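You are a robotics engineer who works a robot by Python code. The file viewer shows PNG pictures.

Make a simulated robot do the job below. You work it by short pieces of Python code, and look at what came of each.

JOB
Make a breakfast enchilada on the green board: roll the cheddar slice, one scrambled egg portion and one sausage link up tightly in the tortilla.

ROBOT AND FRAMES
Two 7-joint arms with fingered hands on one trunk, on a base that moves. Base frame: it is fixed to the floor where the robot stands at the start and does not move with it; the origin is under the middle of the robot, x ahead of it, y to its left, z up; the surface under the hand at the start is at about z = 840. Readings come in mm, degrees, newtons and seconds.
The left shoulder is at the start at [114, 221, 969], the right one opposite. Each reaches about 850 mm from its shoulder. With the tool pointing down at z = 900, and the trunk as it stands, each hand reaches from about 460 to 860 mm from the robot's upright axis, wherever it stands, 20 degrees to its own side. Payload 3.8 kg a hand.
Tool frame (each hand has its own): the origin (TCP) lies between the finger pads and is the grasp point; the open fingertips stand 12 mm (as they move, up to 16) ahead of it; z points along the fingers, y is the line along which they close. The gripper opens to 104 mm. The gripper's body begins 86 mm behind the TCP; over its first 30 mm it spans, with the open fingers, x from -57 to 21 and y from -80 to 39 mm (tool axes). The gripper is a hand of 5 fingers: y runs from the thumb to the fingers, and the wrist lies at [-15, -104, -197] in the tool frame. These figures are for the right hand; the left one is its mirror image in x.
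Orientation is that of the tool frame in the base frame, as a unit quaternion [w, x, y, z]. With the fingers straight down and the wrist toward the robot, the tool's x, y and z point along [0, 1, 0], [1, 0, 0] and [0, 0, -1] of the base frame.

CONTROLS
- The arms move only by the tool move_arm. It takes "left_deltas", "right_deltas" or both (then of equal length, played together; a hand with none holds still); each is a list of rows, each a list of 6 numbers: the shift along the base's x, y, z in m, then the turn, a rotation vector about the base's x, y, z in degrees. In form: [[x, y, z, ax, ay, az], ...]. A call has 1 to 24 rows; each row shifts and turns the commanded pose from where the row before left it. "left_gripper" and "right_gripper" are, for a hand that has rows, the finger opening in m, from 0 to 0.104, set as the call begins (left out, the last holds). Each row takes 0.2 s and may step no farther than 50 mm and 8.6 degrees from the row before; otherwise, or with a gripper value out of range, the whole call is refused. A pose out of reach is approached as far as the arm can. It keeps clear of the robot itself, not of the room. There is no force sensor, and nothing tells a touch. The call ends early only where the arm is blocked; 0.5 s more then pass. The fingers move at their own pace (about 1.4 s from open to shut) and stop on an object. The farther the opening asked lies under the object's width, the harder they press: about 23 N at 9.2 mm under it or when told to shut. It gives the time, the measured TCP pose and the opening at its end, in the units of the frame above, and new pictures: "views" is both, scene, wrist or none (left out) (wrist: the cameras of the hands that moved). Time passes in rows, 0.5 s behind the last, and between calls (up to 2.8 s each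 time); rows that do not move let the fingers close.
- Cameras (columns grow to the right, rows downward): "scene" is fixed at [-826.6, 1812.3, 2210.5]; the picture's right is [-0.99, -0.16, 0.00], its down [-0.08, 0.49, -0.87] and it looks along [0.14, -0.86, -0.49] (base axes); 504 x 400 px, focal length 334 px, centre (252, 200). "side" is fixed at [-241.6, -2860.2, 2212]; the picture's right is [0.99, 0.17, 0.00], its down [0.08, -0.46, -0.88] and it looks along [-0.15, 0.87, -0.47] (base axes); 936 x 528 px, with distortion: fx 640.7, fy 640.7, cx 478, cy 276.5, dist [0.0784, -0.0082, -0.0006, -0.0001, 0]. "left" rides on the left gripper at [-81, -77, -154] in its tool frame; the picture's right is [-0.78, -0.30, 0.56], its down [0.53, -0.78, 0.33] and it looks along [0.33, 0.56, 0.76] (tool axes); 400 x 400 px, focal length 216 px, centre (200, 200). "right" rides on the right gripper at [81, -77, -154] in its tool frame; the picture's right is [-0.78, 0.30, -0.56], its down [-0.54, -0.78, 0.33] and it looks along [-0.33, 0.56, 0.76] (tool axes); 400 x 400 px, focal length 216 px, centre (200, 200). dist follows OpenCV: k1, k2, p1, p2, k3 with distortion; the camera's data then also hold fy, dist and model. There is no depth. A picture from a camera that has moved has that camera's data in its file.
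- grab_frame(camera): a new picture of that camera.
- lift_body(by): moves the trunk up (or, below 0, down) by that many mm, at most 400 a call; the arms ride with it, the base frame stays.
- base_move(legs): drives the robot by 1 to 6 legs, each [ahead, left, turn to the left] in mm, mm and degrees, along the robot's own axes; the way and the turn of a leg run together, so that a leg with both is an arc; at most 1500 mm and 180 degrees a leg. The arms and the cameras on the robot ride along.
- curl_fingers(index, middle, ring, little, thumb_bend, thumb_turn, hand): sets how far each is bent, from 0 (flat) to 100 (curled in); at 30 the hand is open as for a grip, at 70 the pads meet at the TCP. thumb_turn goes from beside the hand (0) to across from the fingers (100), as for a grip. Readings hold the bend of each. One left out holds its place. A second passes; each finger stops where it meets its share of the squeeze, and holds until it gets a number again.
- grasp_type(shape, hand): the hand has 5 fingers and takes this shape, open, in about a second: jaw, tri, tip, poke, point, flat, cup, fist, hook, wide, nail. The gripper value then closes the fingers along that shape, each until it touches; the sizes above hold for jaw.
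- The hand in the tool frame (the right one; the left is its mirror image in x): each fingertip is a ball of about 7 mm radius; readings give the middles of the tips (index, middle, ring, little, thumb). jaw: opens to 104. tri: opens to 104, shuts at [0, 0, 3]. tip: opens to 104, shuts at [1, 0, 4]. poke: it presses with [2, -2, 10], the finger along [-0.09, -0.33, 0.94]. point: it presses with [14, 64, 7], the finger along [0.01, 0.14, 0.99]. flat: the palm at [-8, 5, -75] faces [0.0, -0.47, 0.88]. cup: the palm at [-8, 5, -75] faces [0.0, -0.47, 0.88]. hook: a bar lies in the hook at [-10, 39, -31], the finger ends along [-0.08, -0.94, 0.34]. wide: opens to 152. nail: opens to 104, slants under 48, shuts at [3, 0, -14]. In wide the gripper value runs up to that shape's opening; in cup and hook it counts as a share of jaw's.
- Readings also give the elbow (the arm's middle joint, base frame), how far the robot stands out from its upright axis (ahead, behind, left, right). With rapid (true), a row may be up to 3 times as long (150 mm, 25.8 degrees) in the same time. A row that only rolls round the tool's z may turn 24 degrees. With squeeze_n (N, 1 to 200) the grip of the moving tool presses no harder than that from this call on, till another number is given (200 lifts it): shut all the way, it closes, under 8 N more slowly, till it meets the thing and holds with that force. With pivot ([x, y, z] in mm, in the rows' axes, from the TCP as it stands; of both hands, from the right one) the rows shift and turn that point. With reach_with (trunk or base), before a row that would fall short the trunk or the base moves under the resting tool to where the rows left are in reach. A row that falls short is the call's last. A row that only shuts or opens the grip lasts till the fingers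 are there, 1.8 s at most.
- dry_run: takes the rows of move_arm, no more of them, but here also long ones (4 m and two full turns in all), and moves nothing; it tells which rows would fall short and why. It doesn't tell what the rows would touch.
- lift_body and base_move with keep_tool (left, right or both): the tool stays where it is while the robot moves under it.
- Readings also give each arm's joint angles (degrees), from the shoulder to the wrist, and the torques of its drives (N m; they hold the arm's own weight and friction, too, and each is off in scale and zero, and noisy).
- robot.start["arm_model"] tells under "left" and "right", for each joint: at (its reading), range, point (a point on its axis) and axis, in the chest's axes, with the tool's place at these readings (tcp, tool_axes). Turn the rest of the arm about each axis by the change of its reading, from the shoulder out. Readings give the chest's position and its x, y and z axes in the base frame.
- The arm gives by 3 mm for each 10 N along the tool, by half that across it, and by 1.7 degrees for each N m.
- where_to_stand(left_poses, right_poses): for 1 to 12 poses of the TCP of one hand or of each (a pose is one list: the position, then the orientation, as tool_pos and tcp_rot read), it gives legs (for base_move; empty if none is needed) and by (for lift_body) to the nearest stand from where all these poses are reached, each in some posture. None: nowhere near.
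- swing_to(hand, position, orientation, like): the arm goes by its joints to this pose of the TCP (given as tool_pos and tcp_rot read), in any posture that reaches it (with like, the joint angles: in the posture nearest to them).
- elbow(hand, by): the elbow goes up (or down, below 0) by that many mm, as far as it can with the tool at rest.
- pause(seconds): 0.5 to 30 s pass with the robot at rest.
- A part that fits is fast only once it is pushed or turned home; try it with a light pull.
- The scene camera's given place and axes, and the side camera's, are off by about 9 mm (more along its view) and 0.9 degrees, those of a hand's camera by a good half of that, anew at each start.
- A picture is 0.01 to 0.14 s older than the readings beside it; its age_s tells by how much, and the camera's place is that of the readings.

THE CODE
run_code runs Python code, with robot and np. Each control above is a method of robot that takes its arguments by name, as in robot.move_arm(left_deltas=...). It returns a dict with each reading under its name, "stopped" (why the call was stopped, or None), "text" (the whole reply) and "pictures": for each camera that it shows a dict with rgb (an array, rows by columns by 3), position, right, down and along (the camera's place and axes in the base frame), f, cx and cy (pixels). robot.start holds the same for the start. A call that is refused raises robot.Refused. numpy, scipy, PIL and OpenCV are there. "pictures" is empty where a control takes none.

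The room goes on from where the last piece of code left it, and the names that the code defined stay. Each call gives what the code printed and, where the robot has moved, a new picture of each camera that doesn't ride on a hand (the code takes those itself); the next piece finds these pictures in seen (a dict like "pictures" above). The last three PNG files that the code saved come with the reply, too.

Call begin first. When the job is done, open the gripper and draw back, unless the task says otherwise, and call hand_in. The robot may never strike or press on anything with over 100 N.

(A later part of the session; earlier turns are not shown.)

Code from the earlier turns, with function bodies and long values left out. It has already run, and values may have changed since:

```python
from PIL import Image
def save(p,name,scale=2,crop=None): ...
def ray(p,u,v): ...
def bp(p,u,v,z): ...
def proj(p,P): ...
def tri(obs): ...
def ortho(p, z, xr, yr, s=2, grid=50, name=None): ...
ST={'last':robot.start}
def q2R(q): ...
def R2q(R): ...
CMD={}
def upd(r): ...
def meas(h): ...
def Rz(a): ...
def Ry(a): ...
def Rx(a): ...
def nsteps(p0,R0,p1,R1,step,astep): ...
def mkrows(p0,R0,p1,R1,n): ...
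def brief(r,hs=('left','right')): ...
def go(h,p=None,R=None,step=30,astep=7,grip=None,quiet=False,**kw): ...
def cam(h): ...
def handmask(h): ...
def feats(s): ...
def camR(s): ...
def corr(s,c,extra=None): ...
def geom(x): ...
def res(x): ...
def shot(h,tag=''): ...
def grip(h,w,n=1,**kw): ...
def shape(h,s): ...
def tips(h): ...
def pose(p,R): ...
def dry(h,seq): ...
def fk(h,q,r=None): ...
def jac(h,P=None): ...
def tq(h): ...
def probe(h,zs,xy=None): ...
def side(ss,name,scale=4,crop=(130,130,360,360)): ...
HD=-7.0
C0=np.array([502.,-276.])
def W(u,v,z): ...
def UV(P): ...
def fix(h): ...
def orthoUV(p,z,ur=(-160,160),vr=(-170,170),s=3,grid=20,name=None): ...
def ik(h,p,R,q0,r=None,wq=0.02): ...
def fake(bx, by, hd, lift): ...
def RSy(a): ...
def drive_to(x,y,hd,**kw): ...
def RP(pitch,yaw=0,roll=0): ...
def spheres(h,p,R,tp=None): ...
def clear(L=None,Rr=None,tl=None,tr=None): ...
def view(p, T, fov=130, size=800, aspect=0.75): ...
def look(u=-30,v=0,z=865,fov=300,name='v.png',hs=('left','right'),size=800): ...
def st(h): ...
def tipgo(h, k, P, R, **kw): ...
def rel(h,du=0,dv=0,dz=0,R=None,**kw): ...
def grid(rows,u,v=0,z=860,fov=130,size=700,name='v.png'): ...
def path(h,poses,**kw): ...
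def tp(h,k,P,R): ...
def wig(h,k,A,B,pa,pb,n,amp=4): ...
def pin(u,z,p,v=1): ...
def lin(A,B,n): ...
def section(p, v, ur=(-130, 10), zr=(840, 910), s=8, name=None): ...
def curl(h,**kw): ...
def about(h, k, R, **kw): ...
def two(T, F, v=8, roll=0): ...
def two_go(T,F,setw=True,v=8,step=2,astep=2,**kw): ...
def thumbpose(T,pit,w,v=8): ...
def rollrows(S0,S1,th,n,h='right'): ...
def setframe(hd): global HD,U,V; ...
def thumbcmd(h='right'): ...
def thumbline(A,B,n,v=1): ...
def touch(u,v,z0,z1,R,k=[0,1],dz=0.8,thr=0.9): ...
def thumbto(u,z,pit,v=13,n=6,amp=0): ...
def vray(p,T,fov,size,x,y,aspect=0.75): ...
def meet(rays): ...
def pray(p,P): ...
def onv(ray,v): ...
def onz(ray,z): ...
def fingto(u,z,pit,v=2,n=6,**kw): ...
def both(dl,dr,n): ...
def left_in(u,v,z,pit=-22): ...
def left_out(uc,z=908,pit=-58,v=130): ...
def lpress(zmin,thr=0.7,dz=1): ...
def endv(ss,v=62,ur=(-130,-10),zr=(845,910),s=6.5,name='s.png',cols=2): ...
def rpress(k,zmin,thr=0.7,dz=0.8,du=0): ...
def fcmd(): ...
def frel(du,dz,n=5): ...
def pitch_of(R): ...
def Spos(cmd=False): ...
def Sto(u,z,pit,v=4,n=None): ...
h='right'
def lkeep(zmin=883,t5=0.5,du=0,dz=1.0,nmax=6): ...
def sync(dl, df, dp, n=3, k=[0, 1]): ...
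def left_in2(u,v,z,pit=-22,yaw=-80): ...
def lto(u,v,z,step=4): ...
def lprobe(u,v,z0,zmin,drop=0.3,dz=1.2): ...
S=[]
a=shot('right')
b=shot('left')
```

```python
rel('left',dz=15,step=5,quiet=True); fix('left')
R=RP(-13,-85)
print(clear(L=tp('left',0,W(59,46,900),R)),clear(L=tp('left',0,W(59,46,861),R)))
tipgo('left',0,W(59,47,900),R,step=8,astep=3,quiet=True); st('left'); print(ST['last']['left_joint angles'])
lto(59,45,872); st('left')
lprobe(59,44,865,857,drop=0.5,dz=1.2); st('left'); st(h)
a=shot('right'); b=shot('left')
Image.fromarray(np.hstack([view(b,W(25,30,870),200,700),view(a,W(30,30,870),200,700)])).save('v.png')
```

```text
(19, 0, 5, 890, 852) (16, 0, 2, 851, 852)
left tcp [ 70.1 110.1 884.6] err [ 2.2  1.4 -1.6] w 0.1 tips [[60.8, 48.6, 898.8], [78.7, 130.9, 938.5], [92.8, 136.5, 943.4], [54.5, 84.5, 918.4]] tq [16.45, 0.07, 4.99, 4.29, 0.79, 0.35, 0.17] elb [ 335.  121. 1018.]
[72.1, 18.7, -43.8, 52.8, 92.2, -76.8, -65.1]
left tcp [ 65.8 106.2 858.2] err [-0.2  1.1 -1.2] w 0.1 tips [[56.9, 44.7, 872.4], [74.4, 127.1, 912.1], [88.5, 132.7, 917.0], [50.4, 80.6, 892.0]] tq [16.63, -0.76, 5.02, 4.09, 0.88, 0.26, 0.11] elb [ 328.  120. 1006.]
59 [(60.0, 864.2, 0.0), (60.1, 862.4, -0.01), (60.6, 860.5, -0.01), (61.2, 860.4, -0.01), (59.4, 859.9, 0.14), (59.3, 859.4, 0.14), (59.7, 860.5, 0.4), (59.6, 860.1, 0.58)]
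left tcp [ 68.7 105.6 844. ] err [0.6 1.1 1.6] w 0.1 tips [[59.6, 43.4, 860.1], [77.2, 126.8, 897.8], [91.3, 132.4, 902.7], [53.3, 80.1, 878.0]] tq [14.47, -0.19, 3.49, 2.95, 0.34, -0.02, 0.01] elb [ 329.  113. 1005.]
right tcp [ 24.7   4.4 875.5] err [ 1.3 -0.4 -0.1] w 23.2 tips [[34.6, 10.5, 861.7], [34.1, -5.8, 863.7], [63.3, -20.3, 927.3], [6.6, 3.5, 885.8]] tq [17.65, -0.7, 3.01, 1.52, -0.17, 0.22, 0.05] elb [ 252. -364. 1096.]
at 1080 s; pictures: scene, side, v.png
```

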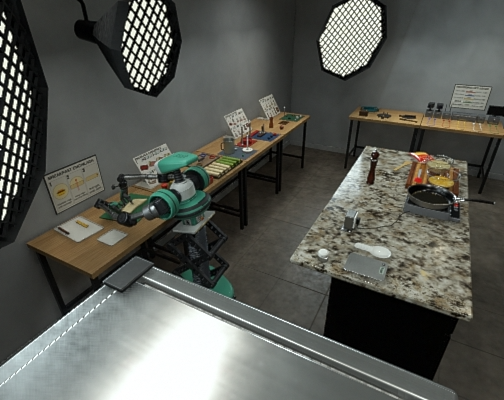

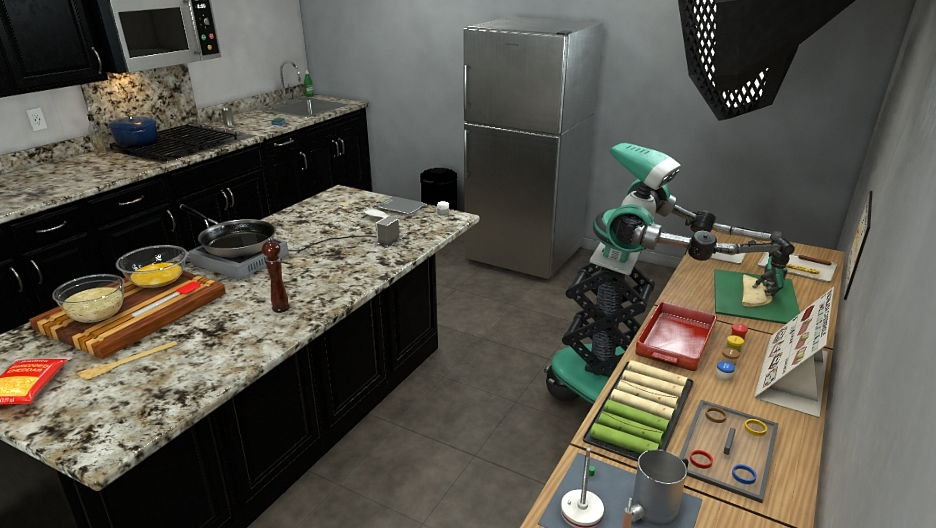

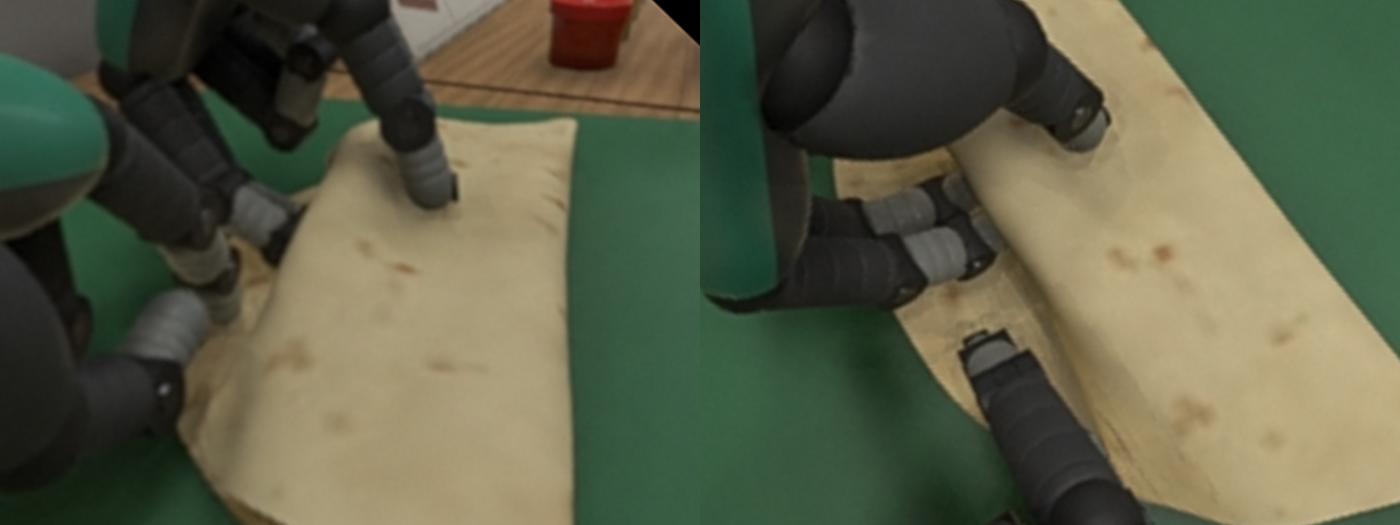

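```python
lkeep(t5=0.2,dz=0.7,nmax=3,zmin=856)
curl(h,thumb_bend=62); print(ST['last']['right_bend'])
S=[];Lb=[]
rel(h,dz=0.8,quiet=True)
for i in range(3):
    frel(-7,0,4); S.append(shot('right')); Lb.append(shot('left'))
Image.fromarray(np.hstack([orthoUV(x,866,ur=(-70,90),vr=(-50,140),s=3,grid=10) for x in S])).save('o.png')
Image.fromarray(np.hstack([view(Lb[-1],W(10,30,870),200,700),view(S[-1],W(10,30,870),200,700)])).save('v.png'); st('left')
```

```text
[([59.6, 43.4, 860.1], 14.47, 0.34), ([60.1, 44.1, 859.4], 14.51, 0.12)]
[63.0, 64.0, 100.0, 100.0, 61.0, 100.0]
right tcp [ 18.3   6.3 877.9] err [1.9 1.5 1.5] w 22.0 tips [[28.2, 12.4, 864.1], [27.9, -4.2, 864.6], [56.9, -18.4, 929.7], [0.6, 5.0, 889.1]] tq [18.36, -1.07, 4.27, 1.42, 0.19, -0.42, -0.07] elb [ 249. -378. 1092.]
right tcp [ 12.1   6.  877. ] err [2.6 1.2 0.6] w 22.0 tips [[21.9, 12.1, 863.2], [21.0, -3.8, 863.6], [50.7, -18.8, 928.7], [-3.6, 5.0, 887.1]] tq [16.05, -0.03, 4.34, 2.18, 0.29, -0.8, -0.01] elb [ 245. -391. 1092.]
right tcp [  5.6   5.7 876.8] err [3.2 0.9 0.4] w 22.1 tips [[15.5, 11.7, 863.0], [14.6, -4.1, 863.4], [44.1, -19.3, 928.6], [-10.0, 4.7, 886.9]] tq [16.37, -0.89, 4.48, 1.77, 0.4, -0.76, -0.11] elb [ 245. -401. 1089.]
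left tcp [ 69.3 105.  844.7] err [1.2 0.5 3. ] w 0.1 tips [[60.0, 43.5, 859.8], [78.0, 126.4, 898.4], [92.1, 132.0, 903.2], [53.9, 79.7, 878.8]] tq [14.41, 0.27, 2.91, 2.31, -0.39, 0.14, 0.02] elb [ 329.  114. 1005.]
at 1086 s; pictures: scene, side, o.png, v.png
```

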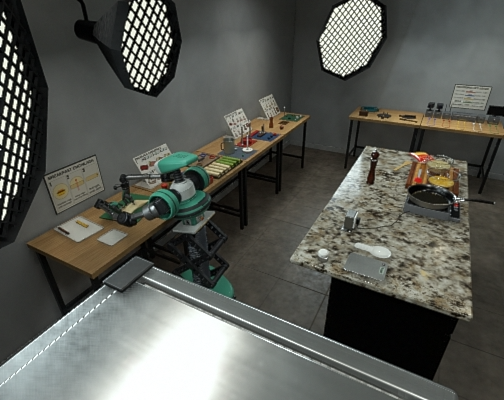

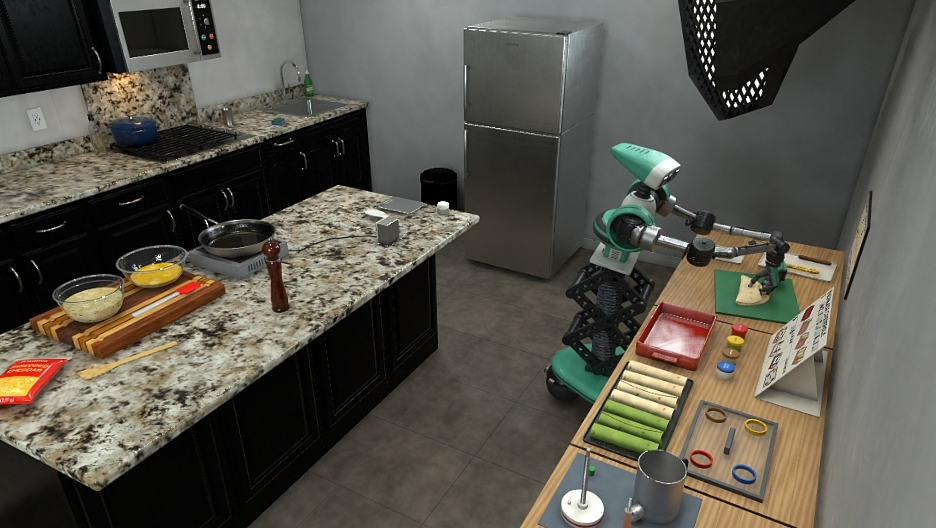

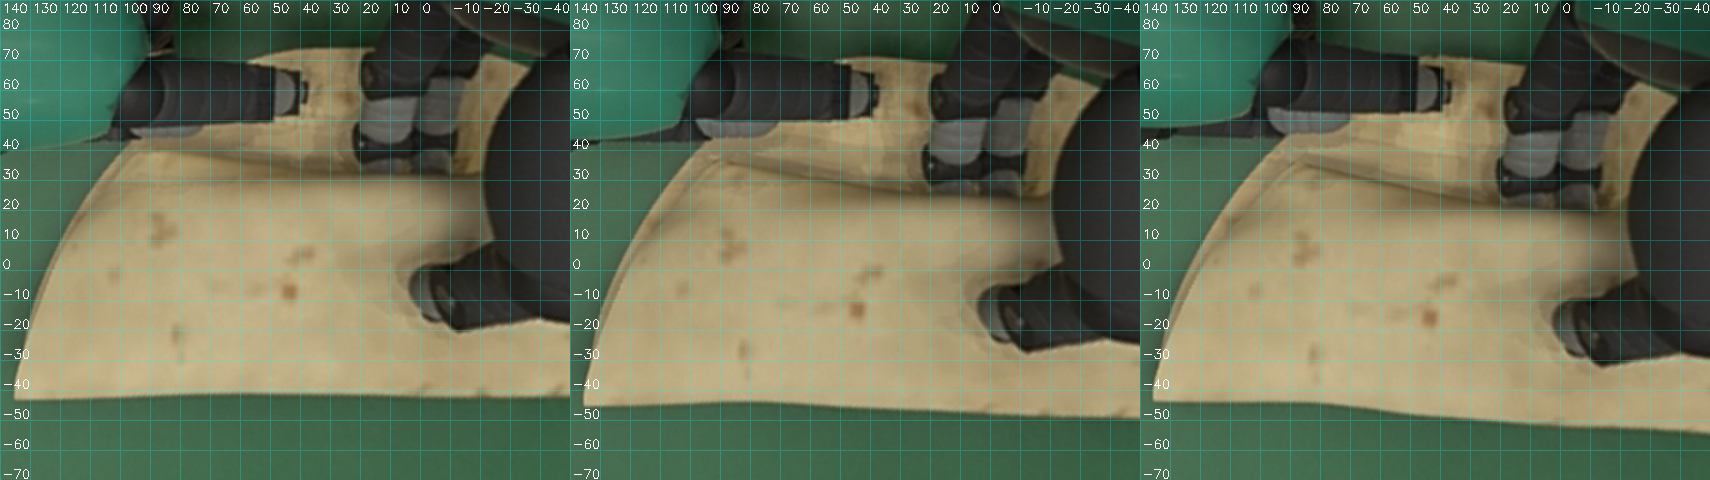

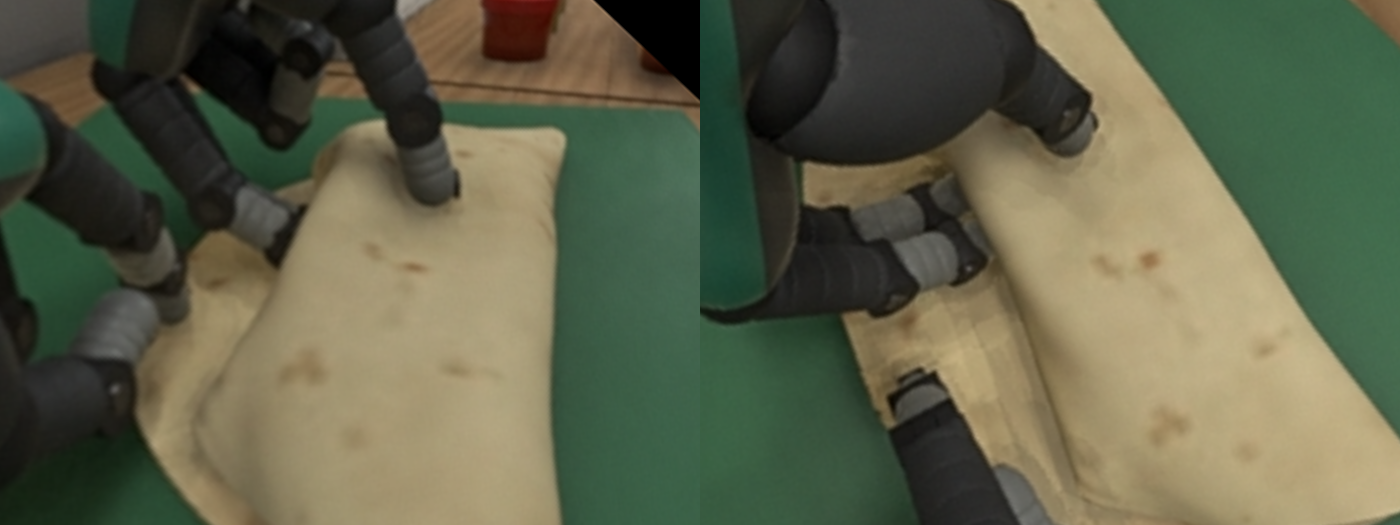

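```python
curl(h,thumb_bend=56); upd(robot.pause(seconds=0.5)); st(h); print(ST['last']['right_fingertips'],ST['last']['right_bend'])
S=[shot('right')];Lb=[shot('left')]
for i in range(2):
    frel(-5,0,4); S.append(shot('right')); Lb.append(shot('left'))
Image.fromarray(np.hstack([orthoUV(x,866,ur=(-80,80),vr=(-50,140),s=3,grid=10) for x in S])).save('o.png')
Image.fromarray(np.hstack([view(Lb[0],W(0,30,870),200,700),view(Lb[-1],W(0,30,870),200,700)])).save('v.png'); st('left')
```

```text
right tcp [  6.4   5.2 876.1] err [ 4.   0.4 -0.3] w 28.8 tips [[16.3, 11.4, 862.3], [16.8, -4.7, 863.0], [45.1, -19.6, 927.8], [-15.1, 4.2, 891.6]] tq [17.41, -1.2, 4.89, 1.71, 0.32, -0.45, -0.03] elb [ 244. -400. 1088.]
[[6.1, 16.5, 3.9], [-10.0, 16.4, 3.0], [-24.7, -5.0, -64.4], [-36.8, -6.4, -69.8], [-1.0, -26.4, 2.5]] [63.0, 64.0, 100.0, 100.0, 57.0, 100.0]
right tcp [5.000e-01 5.300e+00 8.773e+02] err [3.1 0.5 0.9] w 28.5 tips [[9.9, 11.7, 863.4], [10.9, -4.7, 864.3], [38.9, -19.6, 929.1], [-21.9, 4.3, 893.2]] tq [15.97, -0.34, 4.7, 2.02, 0.27, -0.62, -0.03] elb [ 240. -406. 1083.]
right tcp [ -4.6   4.4 877.3] err [ 2.9 -0.4  0.9] w 28.4 tips [[5.5, 10.4, 863.3], [4.7, -6.4, 864.2], [34.0, -20.4, 929.0], [-27.0, 3.4, 893.3]] tq [17.15, -1.23, 5.31, 1.74, 0.39, -0.55, -0.09] elb [ 235. -413. 1081.]
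left tcp [ 68.  105.9 844.8] err [-0.1  1.5  3.1] w 96.1 tips [[59.8, 43.7, 860.1], [76.6, 127.4, 898.5], [90.7, 132.9, 903.3], [52.6, 80.7, 878.9]] tq [14.55, 0.6, 3.29, 2.71, -0.18, 0.07, 0.03] elb [ 329.  114. 1005.]
at 1091 s; pictures: scene, side, o.png, v.png
```

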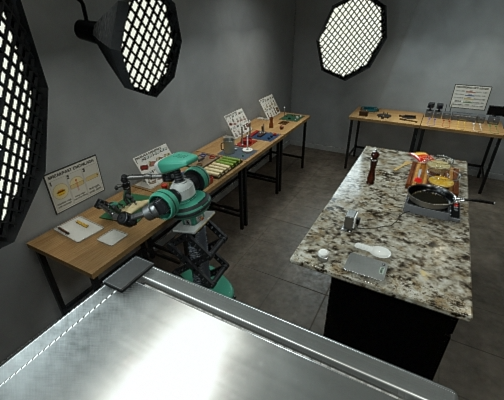

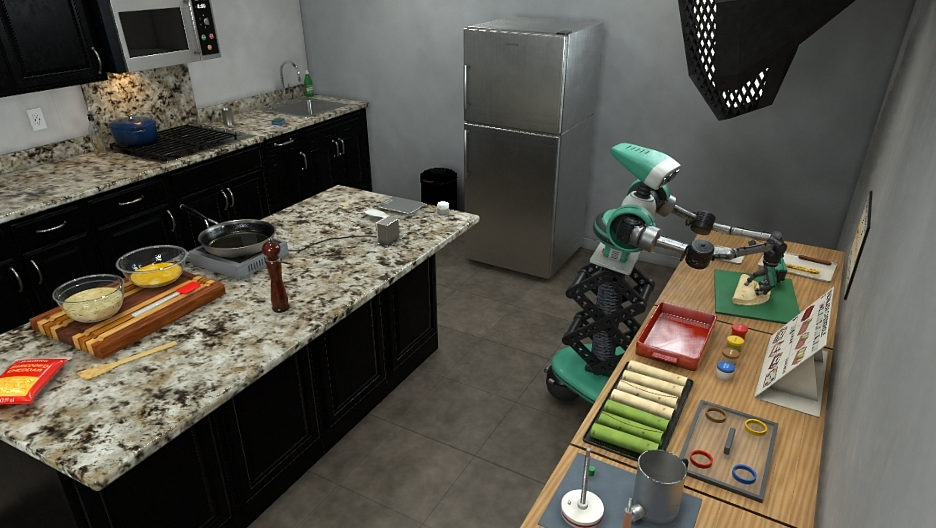

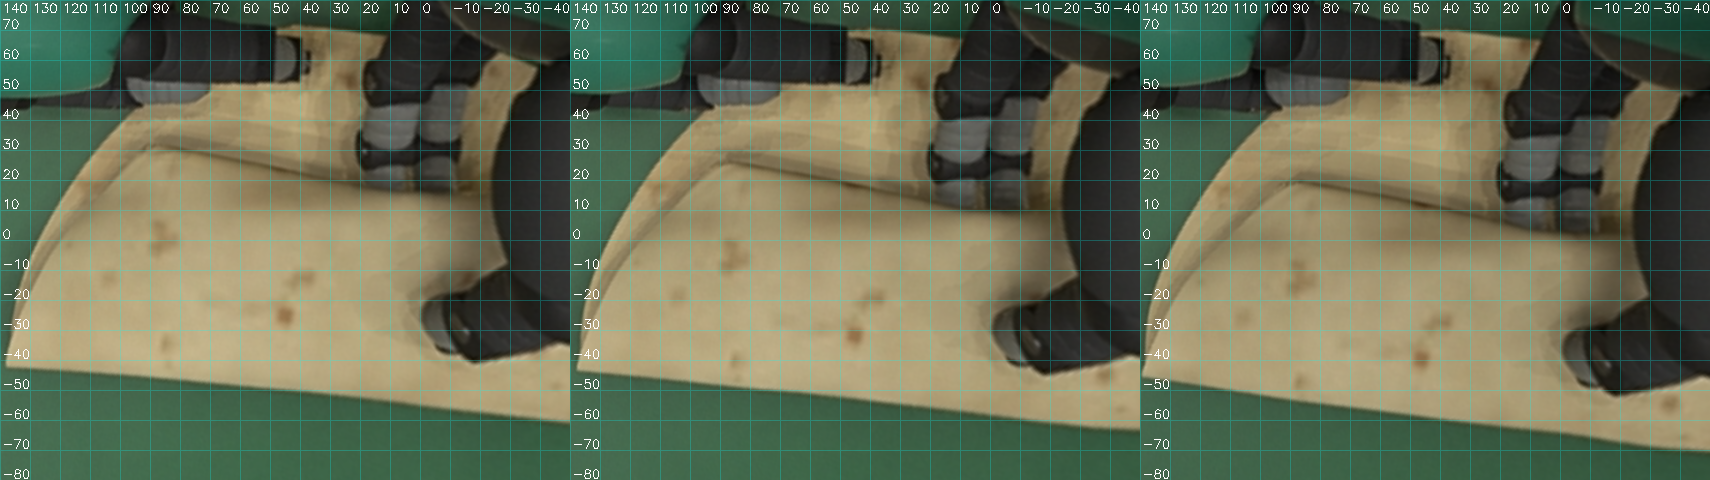

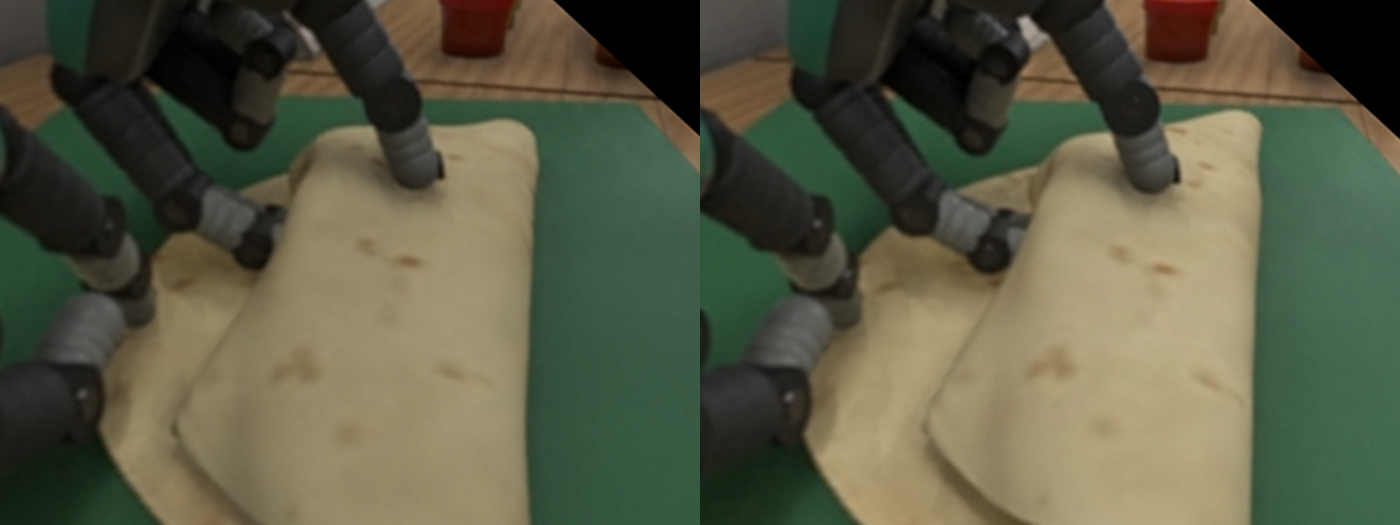

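```python
import inspect
from PIL import Image
pr=robot.grab_frame(camera='right')['pictures']['right']
pl=robot.grab_frame(camera='left')['pictures']['left']
ps=robot.grab_frame(camera='side')['pictures']['side']
Image.fromarray(pr['rgb']).resize((900,900),Image.LANCZOS).save('r.png')
Image.fromarray(pl['rgb']).resize((900,900),Image.LANCZOS).save('l.png')
Image.fromarray(ps['rgb'][255:325,715:805]).resize((900,700),Image.LANCZOS).save('s.png')
print(tips('right')); print(tips('left'))
print(UV(pr['position']),UV(pl['position']))
```

```text
[[ 509.3488304  -266.83952694  863.31114729]
 [ 505.35134402 -283.17640482  864.23121462]
 [ 531.43443612 -302.54993798  929.0349068 ]
 [ 531.55404036 -314.91117568  934.00637512]
 [ 476.12263603 -267.47988649  893.30597931]]
[[ 569.03609356 -244.51958084  860.05325987]
 [ 601.53761821 -165.61257875  898.48236234]
 [ 616.44486397 -162.81554403  903.32494643]
 [ 629.35031799 -163.57972316  907.55877291]
 [ 568.99391539 -206.85325567  878.90574431]]
[  38.66730612   85.65173342 1044.7       ] [-21.87438256 208.96545501 974.8       ]
at 1091 s; pictures: r.png, l.png, s.png
```

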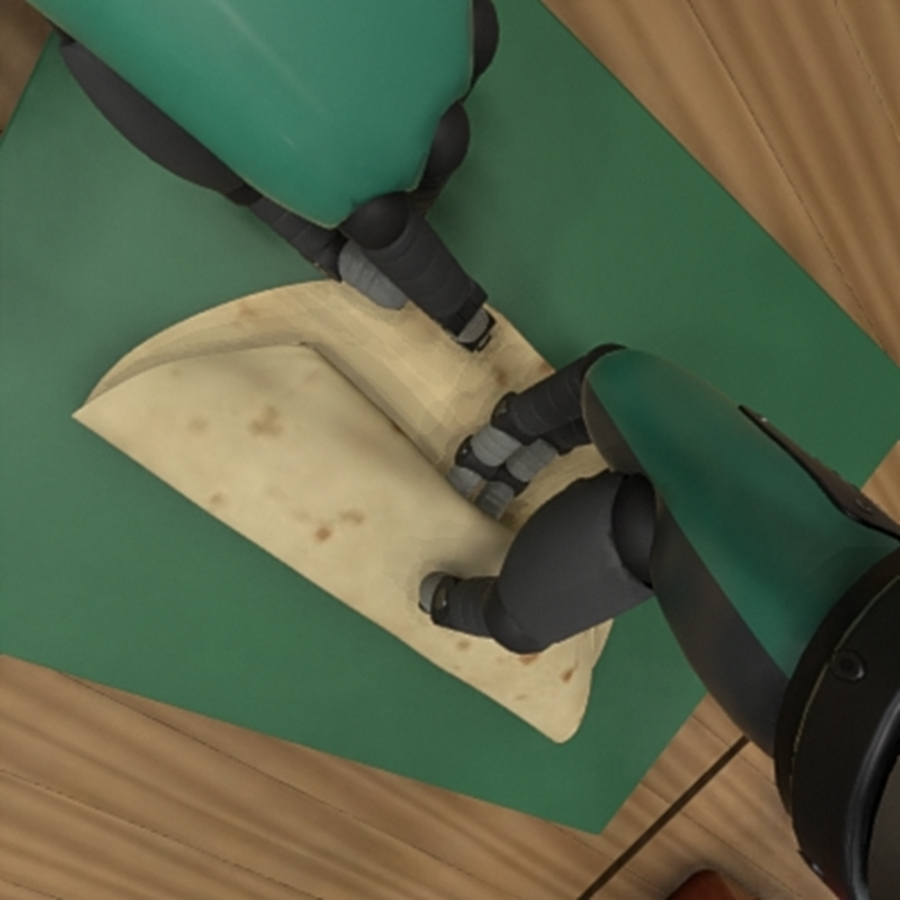

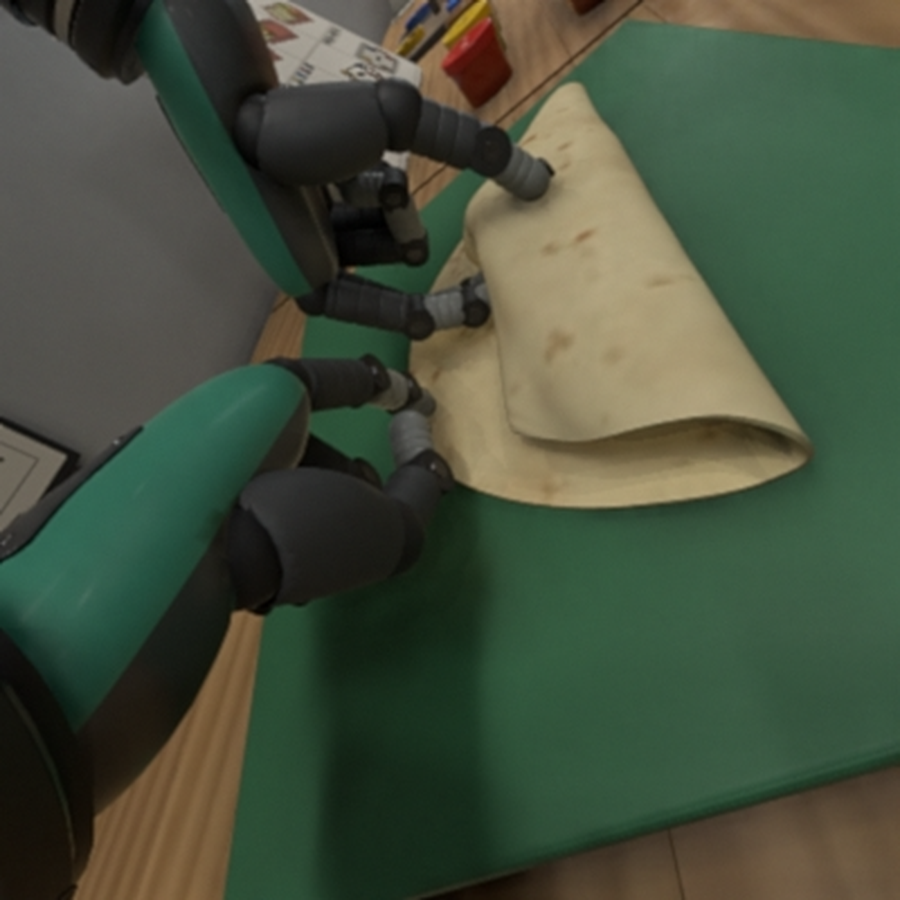

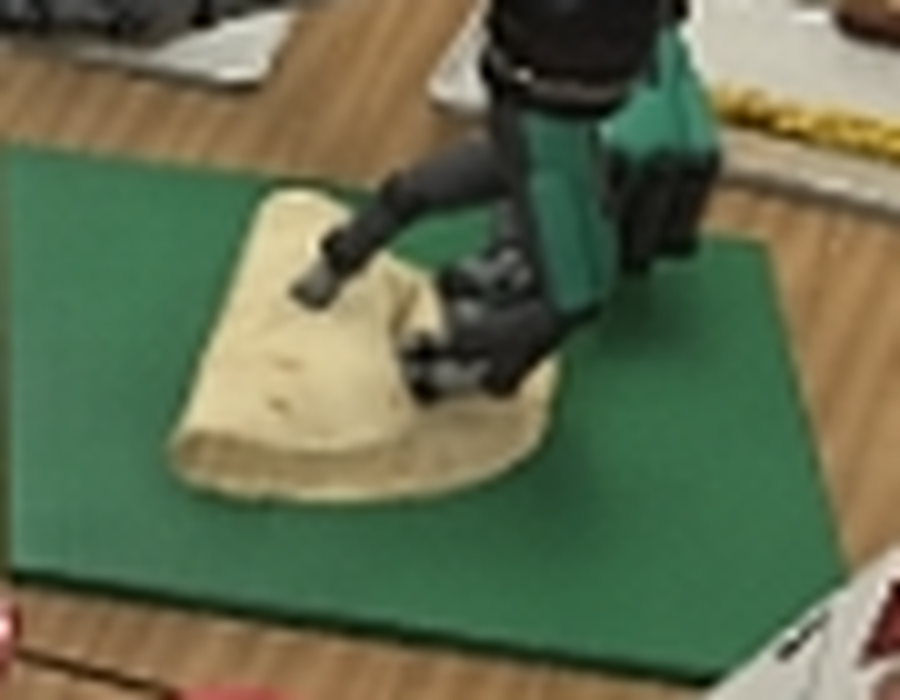

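```python
a=orthoUV(pr,855,ur=(-110,110),vr=(-150,170),s=3,name='a.png')
b=orthoUV(pl,855,ur=(-110,110),vr=(-150,170),s=3,name='b.png')
im=view(pl,W(10,30,862),fov=130,size=900)
print(type(im))
try:
    im.save('c.png')
except Exception as e:
    Image.fromarray(im).save('c.png')
```

```text
<class 'numpy.ndarray'>
at 1091 s; pictures: a.png, b.png, c.png
```

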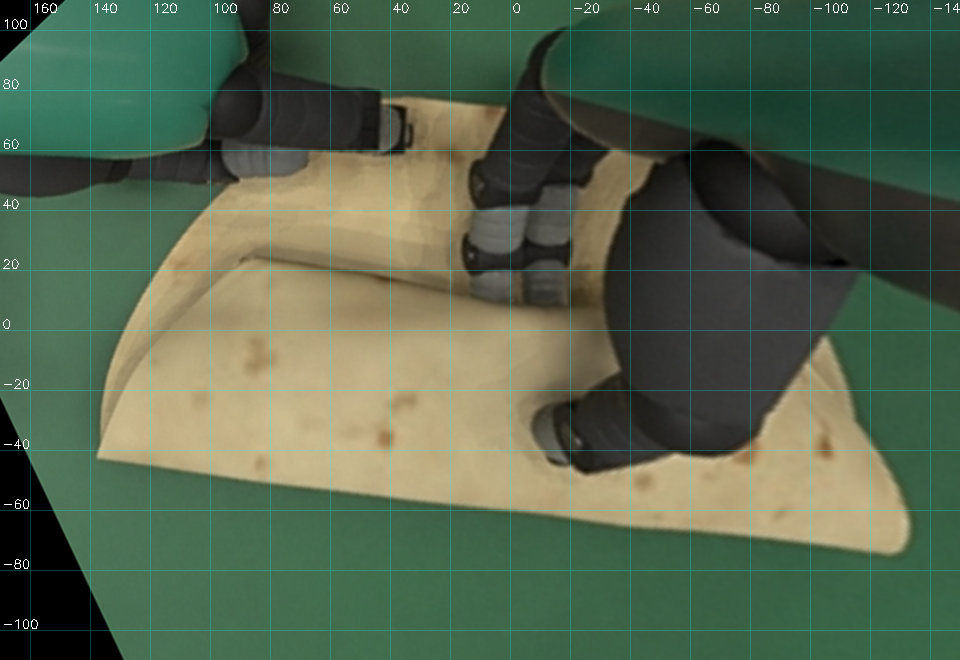

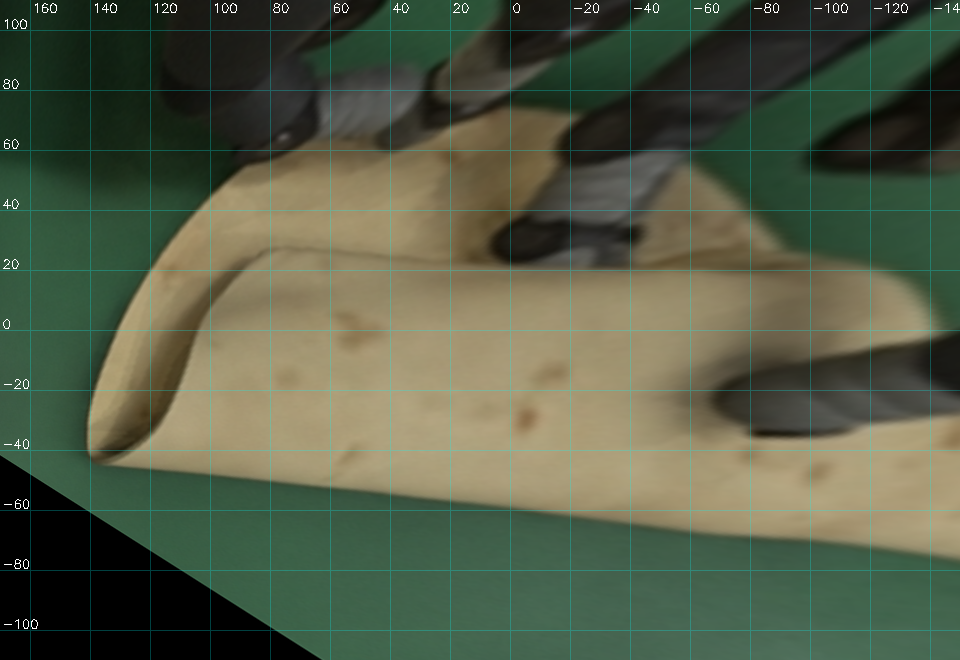

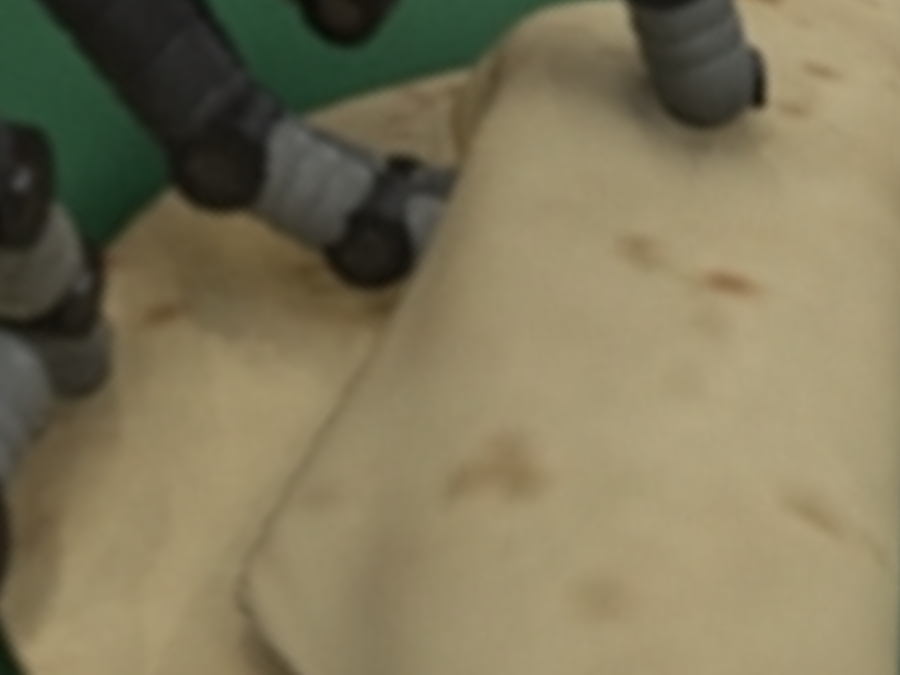

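```python
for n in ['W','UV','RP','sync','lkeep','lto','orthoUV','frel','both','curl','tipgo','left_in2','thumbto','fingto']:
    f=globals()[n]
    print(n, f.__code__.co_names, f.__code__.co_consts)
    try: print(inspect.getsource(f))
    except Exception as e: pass
print(C0,HD)
a=orthoUV(pr,851,ur=(-200,220),vr=(-260,320),s=1.7,grid=40,name='a.png')
```

```text
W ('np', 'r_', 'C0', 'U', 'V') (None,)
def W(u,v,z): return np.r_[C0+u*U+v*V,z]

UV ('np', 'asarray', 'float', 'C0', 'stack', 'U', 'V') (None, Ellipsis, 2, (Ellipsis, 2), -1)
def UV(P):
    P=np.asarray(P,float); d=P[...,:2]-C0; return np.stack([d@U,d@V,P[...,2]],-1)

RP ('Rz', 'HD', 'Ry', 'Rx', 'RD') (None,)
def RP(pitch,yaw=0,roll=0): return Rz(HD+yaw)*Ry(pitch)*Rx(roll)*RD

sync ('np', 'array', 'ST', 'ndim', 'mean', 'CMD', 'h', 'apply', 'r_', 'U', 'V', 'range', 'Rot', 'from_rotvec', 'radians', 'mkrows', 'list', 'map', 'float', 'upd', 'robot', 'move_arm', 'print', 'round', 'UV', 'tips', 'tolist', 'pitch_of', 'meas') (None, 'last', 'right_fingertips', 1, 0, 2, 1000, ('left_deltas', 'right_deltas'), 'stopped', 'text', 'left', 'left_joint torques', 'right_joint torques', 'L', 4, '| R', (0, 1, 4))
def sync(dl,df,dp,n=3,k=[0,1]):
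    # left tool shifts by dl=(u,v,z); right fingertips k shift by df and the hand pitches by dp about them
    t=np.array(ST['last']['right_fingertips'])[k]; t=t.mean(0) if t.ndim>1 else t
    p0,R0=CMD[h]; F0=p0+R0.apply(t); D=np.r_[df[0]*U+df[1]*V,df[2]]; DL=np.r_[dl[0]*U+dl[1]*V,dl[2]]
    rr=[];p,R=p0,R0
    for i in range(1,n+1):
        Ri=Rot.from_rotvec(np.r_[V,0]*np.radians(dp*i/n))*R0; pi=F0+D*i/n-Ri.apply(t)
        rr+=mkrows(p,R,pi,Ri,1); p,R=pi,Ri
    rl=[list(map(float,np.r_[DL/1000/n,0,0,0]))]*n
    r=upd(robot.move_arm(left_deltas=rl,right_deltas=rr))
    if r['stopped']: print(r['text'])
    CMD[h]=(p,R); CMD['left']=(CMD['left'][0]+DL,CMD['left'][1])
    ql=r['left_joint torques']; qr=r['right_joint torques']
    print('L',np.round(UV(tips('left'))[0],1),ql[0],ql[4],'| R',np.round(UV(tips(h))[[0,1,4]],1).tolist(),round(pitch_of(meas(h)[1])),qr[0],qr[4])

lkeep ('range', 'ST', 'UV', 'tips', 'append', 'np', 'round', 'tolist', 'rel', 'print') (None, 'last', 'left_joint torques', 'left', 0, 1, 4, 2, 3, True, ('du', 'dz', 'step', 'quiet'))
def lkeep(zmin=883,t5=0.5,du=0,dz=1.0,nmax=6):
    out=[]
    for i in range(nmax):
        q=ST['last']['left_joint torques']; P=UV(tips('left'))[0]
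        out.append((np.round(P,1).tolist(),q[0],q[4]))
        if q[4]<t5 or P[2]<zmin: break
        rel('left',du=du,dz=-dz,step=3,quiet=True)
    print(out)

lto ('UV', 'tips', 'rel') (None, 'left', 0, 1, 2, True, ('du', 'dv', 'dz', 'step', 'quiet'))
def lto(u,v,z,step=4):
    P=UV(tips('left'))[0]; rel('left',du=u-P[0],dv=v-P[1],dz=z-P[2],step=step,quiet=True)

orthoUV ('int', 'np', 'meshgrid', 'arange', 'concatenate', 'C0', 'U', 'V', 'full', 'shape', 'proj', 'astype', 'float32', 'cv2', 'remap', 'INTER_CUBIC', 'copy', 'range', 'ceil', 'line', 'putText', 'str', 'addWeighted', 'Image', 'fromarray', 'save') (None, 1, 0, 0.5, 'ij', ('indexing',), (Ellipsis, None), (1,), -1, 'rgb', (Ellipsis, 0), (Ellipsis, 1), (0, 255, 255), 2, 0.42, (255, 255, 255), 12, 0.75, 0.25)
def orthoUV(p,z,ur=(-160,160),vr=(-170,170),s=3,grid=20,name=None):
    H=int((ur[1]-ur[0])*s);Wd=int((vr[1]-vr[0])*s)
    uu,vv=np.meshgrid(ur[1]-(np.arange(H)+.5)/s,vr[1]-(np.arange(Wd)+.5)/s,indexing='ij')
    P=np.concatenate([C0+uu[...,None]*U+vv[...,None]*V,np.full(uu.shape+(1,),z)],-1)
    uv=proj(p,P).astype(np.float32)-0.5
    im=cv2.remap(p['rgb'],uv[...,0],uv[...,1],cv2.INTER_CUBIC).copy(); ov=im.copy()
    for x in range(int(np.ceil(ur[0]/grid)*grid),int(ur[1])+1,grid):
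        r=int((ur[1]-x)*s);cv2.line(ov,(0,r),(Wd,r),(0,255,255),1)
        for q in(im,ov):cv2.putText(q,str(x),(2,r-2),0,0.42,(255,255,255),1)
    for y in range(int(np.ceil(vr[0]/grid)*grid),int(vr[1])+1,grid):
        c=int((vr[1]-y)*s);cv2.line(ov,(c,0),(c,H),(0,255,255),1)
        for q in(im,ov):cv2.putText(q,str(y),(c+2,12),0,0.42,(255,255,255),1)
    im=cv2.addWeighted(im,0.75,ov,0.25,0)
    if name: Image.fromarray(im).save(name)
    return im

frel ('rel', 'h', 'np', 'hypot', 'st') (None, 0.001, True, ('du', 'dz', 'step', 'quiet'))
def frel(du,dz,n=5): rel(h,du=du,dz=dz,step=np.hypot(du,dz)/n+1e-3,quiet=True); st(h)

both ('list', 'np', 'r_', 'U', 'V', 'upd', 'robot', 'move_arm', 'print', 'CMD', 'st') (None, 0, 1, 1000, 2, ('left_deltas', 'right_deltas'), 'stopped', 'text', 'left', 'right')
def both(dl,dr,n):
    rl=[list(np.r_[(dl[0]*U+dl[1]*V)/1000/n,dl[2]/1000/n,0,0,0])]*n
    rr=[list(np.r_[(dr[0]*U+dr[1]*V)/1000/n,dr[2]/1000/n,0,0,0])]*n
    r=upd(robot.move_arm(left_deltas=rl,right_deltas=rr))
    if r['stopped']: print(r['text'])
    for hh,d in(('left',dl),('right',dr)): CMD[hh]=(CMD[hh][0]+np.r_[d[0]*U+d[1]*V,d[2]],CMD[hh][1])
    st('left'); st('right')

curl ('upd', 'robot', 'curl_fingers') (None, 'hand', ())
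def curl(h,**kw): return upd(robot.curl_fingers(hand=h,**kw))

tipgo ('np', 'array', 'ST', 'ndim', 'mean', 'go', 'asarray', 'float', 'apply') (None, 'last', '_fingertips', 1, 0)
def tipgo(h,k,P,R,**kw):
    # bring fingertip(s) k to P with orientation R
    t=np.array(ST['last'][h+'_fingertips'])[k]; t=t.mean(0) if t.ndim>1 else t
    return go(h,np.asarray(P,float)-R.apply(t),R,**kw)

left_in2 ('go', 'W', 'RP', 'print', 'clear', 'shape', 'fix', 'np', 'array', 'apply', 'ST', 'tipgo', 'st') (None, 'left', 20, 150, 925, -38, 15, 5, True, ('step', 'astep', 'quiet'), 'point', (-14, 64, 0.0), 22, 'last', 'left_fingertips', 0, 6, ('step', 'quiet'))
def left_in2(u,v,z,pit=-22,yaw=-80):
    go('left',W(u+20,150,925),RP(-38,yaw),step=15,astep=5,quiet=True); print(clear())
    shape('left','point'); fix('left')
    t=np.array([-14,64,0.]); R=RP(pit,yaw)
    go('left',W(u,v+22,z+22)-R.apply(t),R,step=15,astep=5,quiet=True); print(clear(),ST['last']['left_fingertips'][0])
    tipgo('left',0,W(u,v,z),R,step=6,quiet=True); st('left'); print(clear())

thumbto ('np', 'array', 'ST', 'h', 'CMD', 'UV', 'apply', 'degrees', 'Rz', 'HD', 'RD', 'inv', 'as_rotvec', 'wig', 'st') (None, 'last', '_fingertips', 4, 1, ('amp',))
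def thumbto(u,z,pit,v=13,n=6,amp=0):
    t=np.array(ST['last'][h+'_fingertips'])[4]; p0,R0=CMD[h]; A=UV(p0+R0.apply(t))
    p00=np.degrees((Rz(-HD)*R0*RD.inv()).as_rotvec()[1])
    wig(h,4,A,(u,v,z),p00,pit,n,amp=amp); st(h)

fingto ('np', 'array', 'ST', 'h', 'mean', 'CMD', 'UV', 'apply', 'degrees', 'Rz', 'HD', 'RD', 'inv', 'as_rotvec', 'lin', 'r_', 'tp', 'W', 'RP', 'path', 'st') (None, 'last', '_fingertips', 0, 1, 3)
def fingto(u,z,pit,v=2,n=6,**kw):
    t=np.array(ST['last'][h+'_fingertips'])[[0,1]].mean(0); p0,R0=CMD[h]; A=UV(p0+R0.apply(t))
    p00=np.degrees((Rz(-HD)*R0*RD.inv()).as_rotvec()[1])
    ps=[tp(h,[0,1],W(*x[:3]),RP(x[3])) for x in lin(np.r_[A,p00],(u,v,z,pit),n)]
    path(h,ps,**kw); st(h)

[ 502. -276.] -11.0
at 1091 s; pictures: a.png
```

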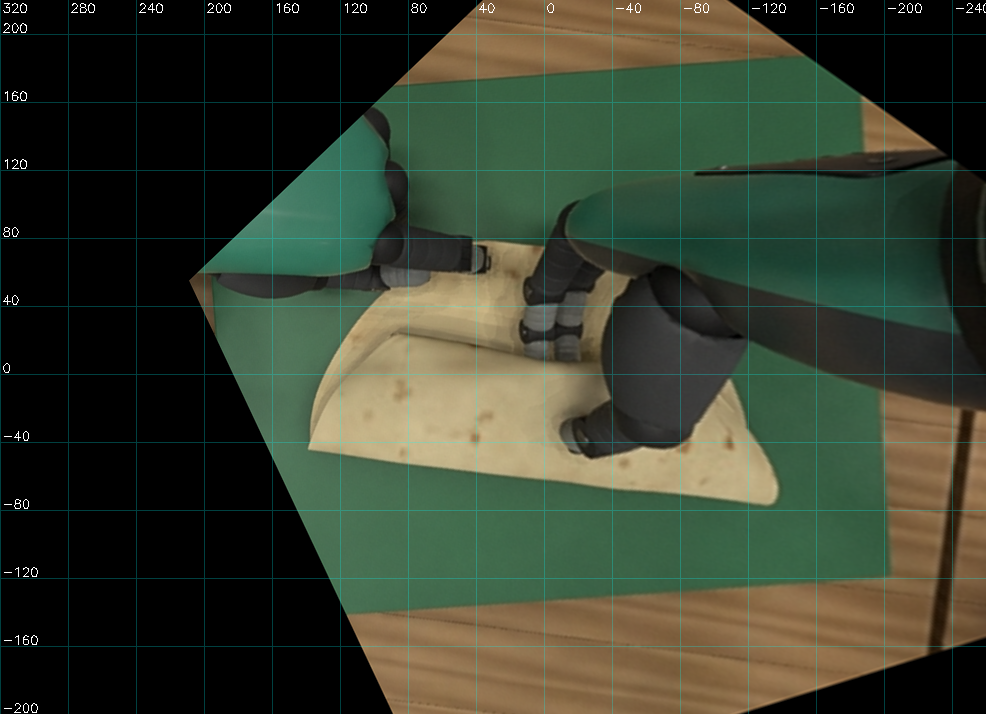

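```python
HD=-18.0
U=np.array([np.cos(np.radians(HD)),np.sin(np.radians(HD))]); V=np.array([-U[1],U[0]])
st('right'); st('left')
curl(h,thumb_bend=61); st('right')
```

```text
right tcp [ -5.1   3.8 877.3] err [ 3.  -0.   0.9] w 28.4 tips [[4.2, 11.0, 863.3], [5.4, -5.8, 864.2], [36.2, -16.2, 929.0], [-27.2, 0.1, 893.3]] tq [17.15, -1.23, 5.31, 1.74, 0.39, -0.55, -0.09] elb [ 235. -413. 1081.]
left tcp [ 54.6 113.4 844.8] err [-0.3  1.5  3.1] w 96.1 tips [[54.0, 50.7, 860.1], [60.6, 135.7, 898.5], [73.9, 143.0, 903.3], [42.3, 86.5, 878.9]] tq [14.55, 0.6, 3.29, 2.71, -0.18, 0.07, 0.03] elb [ 329.  114. 1005.]
right tcp [ -5.4   4.  877.4] err [2.7 0.2 1. ] w 22.9 tips [[3.9, 11.2, 863.4], [5.0, -5.9, 863.7], [35.9, -15.9, 929.1], [-23.5, 0.9, 889.7]] tq [16.86, -0.6, 5.19, 2.07, 0.31, -0.41, -0.09] elb [ 235. -413. 1081.]
at 1093 s; pictures: scene, side
```

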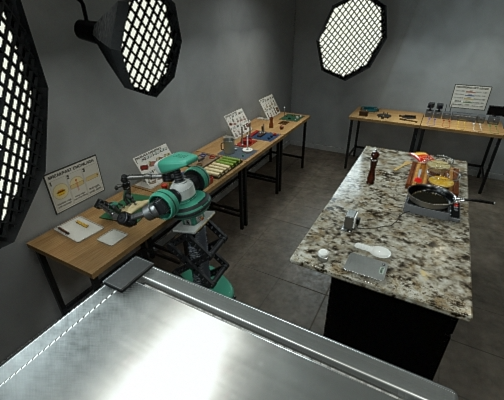

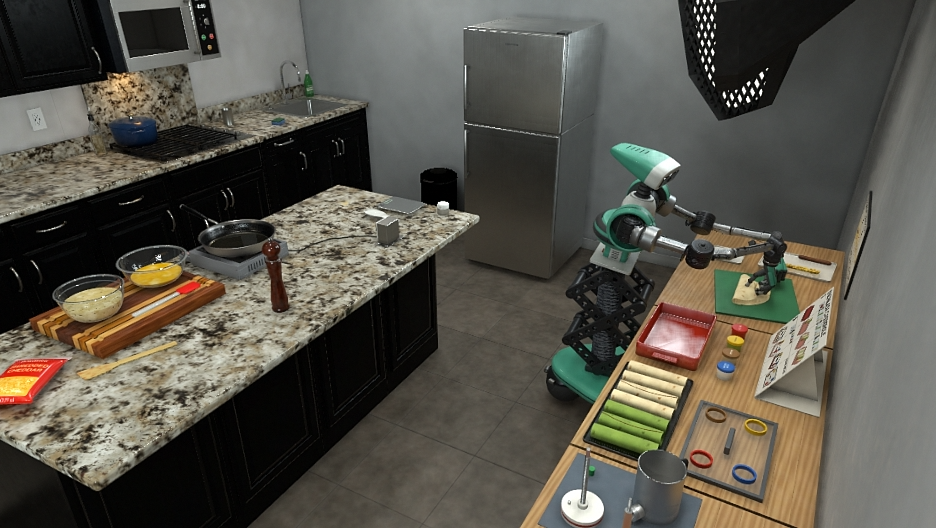

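```python
rel('left',dz=8,step=3,quiet=True); st('left')
rel('left',dz=34,step=8,quiet=True); print(clear())
# planned hover
p,R=CMD['left']; P=UV(tips('left'))[0]
tgt=p+np.r_[(-15-P[0])*U+(40-P[1])*V,0]
for f in (0.25,0.5,0.75,1): print(f,clear(L=(p+(tgt-p)*f,R)))
st('left')
```

```text
left tcp [ 55.9 112.8 848.4] err [ 1.   0.8 -1.3] w 95.8 tips [[55.6, 52.6, 861.3], [61.8, 134.5, 902.3], [75.1, 141.7, 907.3], [43.7, 85.4, 882.2]] tq [16.93, -0.6, 4.72, 4.09, 0.87, 0.19, 0.18] elb [ 331.  116. 1004.]
(9, 0, 5, 888, 853)
0.25 (9, 0, 5, 888, 853)
0.5 (17, 4, 37, 888, 853)
0.75 (12, 4, 36, 888, 853)
1 (11, 4, 36, 888, 853)
left tcp [ 56.1 113.2 882.3] err [ 1.2  1.2 -1.4] w 95.8 tips [[54.6, 51.4, 897.3], [62.0, 134.8, 936.2], [75.3, 142.1, 941.2], [43.9, 85.8, 916.1]] tq [17.31, -0.81, 5.4, 3.79, 0.99, 0.17, 0.1] elb [ 334.  120. 1018.]
at 1095 s; pictures: scene, side
```

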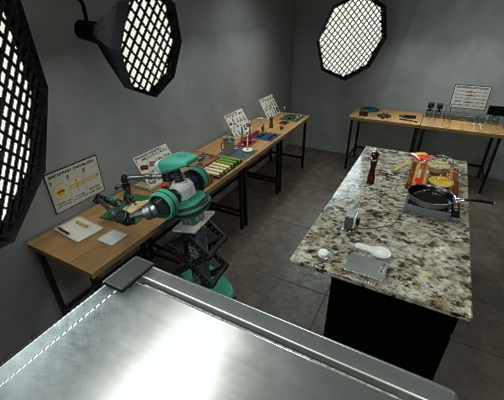

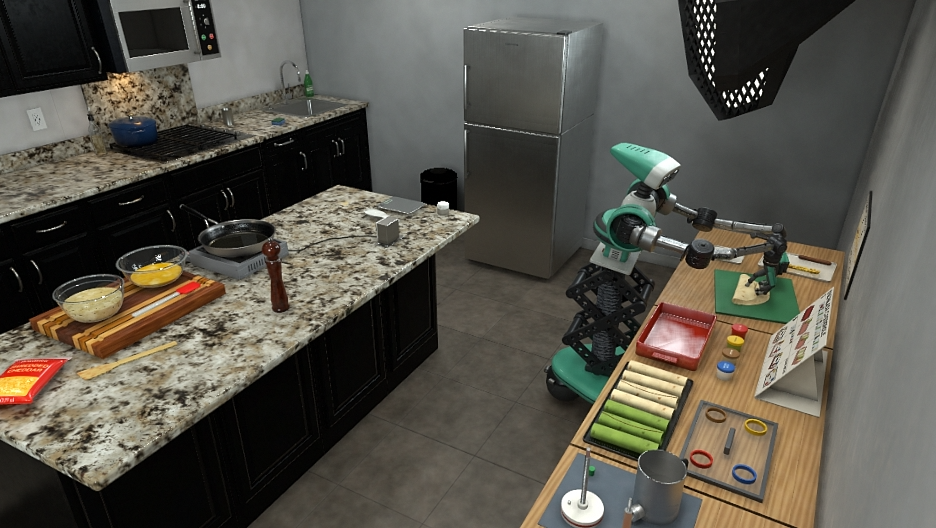

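```python
def look(T=(-15,20,866),fov=150,side=True):
    global pr,pl,ps
    pr=shot('right'); pl=shot('left')
    Image.fromarray(view(pr,W(*T),fov=fov*1.5,size=900)).save('r.png')
    Image.fromarray(view(pl,W(*T),fov=fov,size=900)).save('l.png')
    if side:
        ps=robot.grab_frame(camera='side')['pictures']['side']
        Image.fromarray(ps['rgb'][255:325,715:805]).resize((810,630),Image.LANCZOS).save('s.png')
lto(20,52,897,step=8)
lto(-15,40,895,step=8)
P=lprobe(-15,38,892,878,drop=0.3)
st('left'); st('right')
look()
```

```text
-15 [(-14.5, 891.0, -0.03), (-14.1, 890.9, 0.02), (-14.1, 889.8, 0.07), (-12.5, 887.5, 0.08), (-12.8, 887.3, 0.09), (-11.8, 885.3, 0.25), (-13.4, 885.8, 0.4)]
left tcp [-12.4 100.2 870. ] err [0.7 1.4 0.1] w 96.2 tips [[-13.4, 37.2, 885.8], [-6.3, 122.1, 923.8], [7.0, 129.3, 928.7], [-24.5, 72.9, 903.9]] tq [13.59, 0.79, 5.62, 3.2, 0.42, 0.17, 0.09] elb [303. 177. 978.]
right tcp [ -5.3   4.1 877.1] err [2.8 0.2 0.7] w 22.9 tips [[4.3, 11.0, 863.7], [5.4, -5.9, 865.5], [36.2, -15.8, 928.7], [-23.4, 0.9, 889.5]] tq [17.3, -0.97, 5.37, 1.87, 0.11, -0.27, -0.04] elb [ 240. -413. 1081.]
at 1103 s; pictures: scene, side, r.png, l.png, s.png
```

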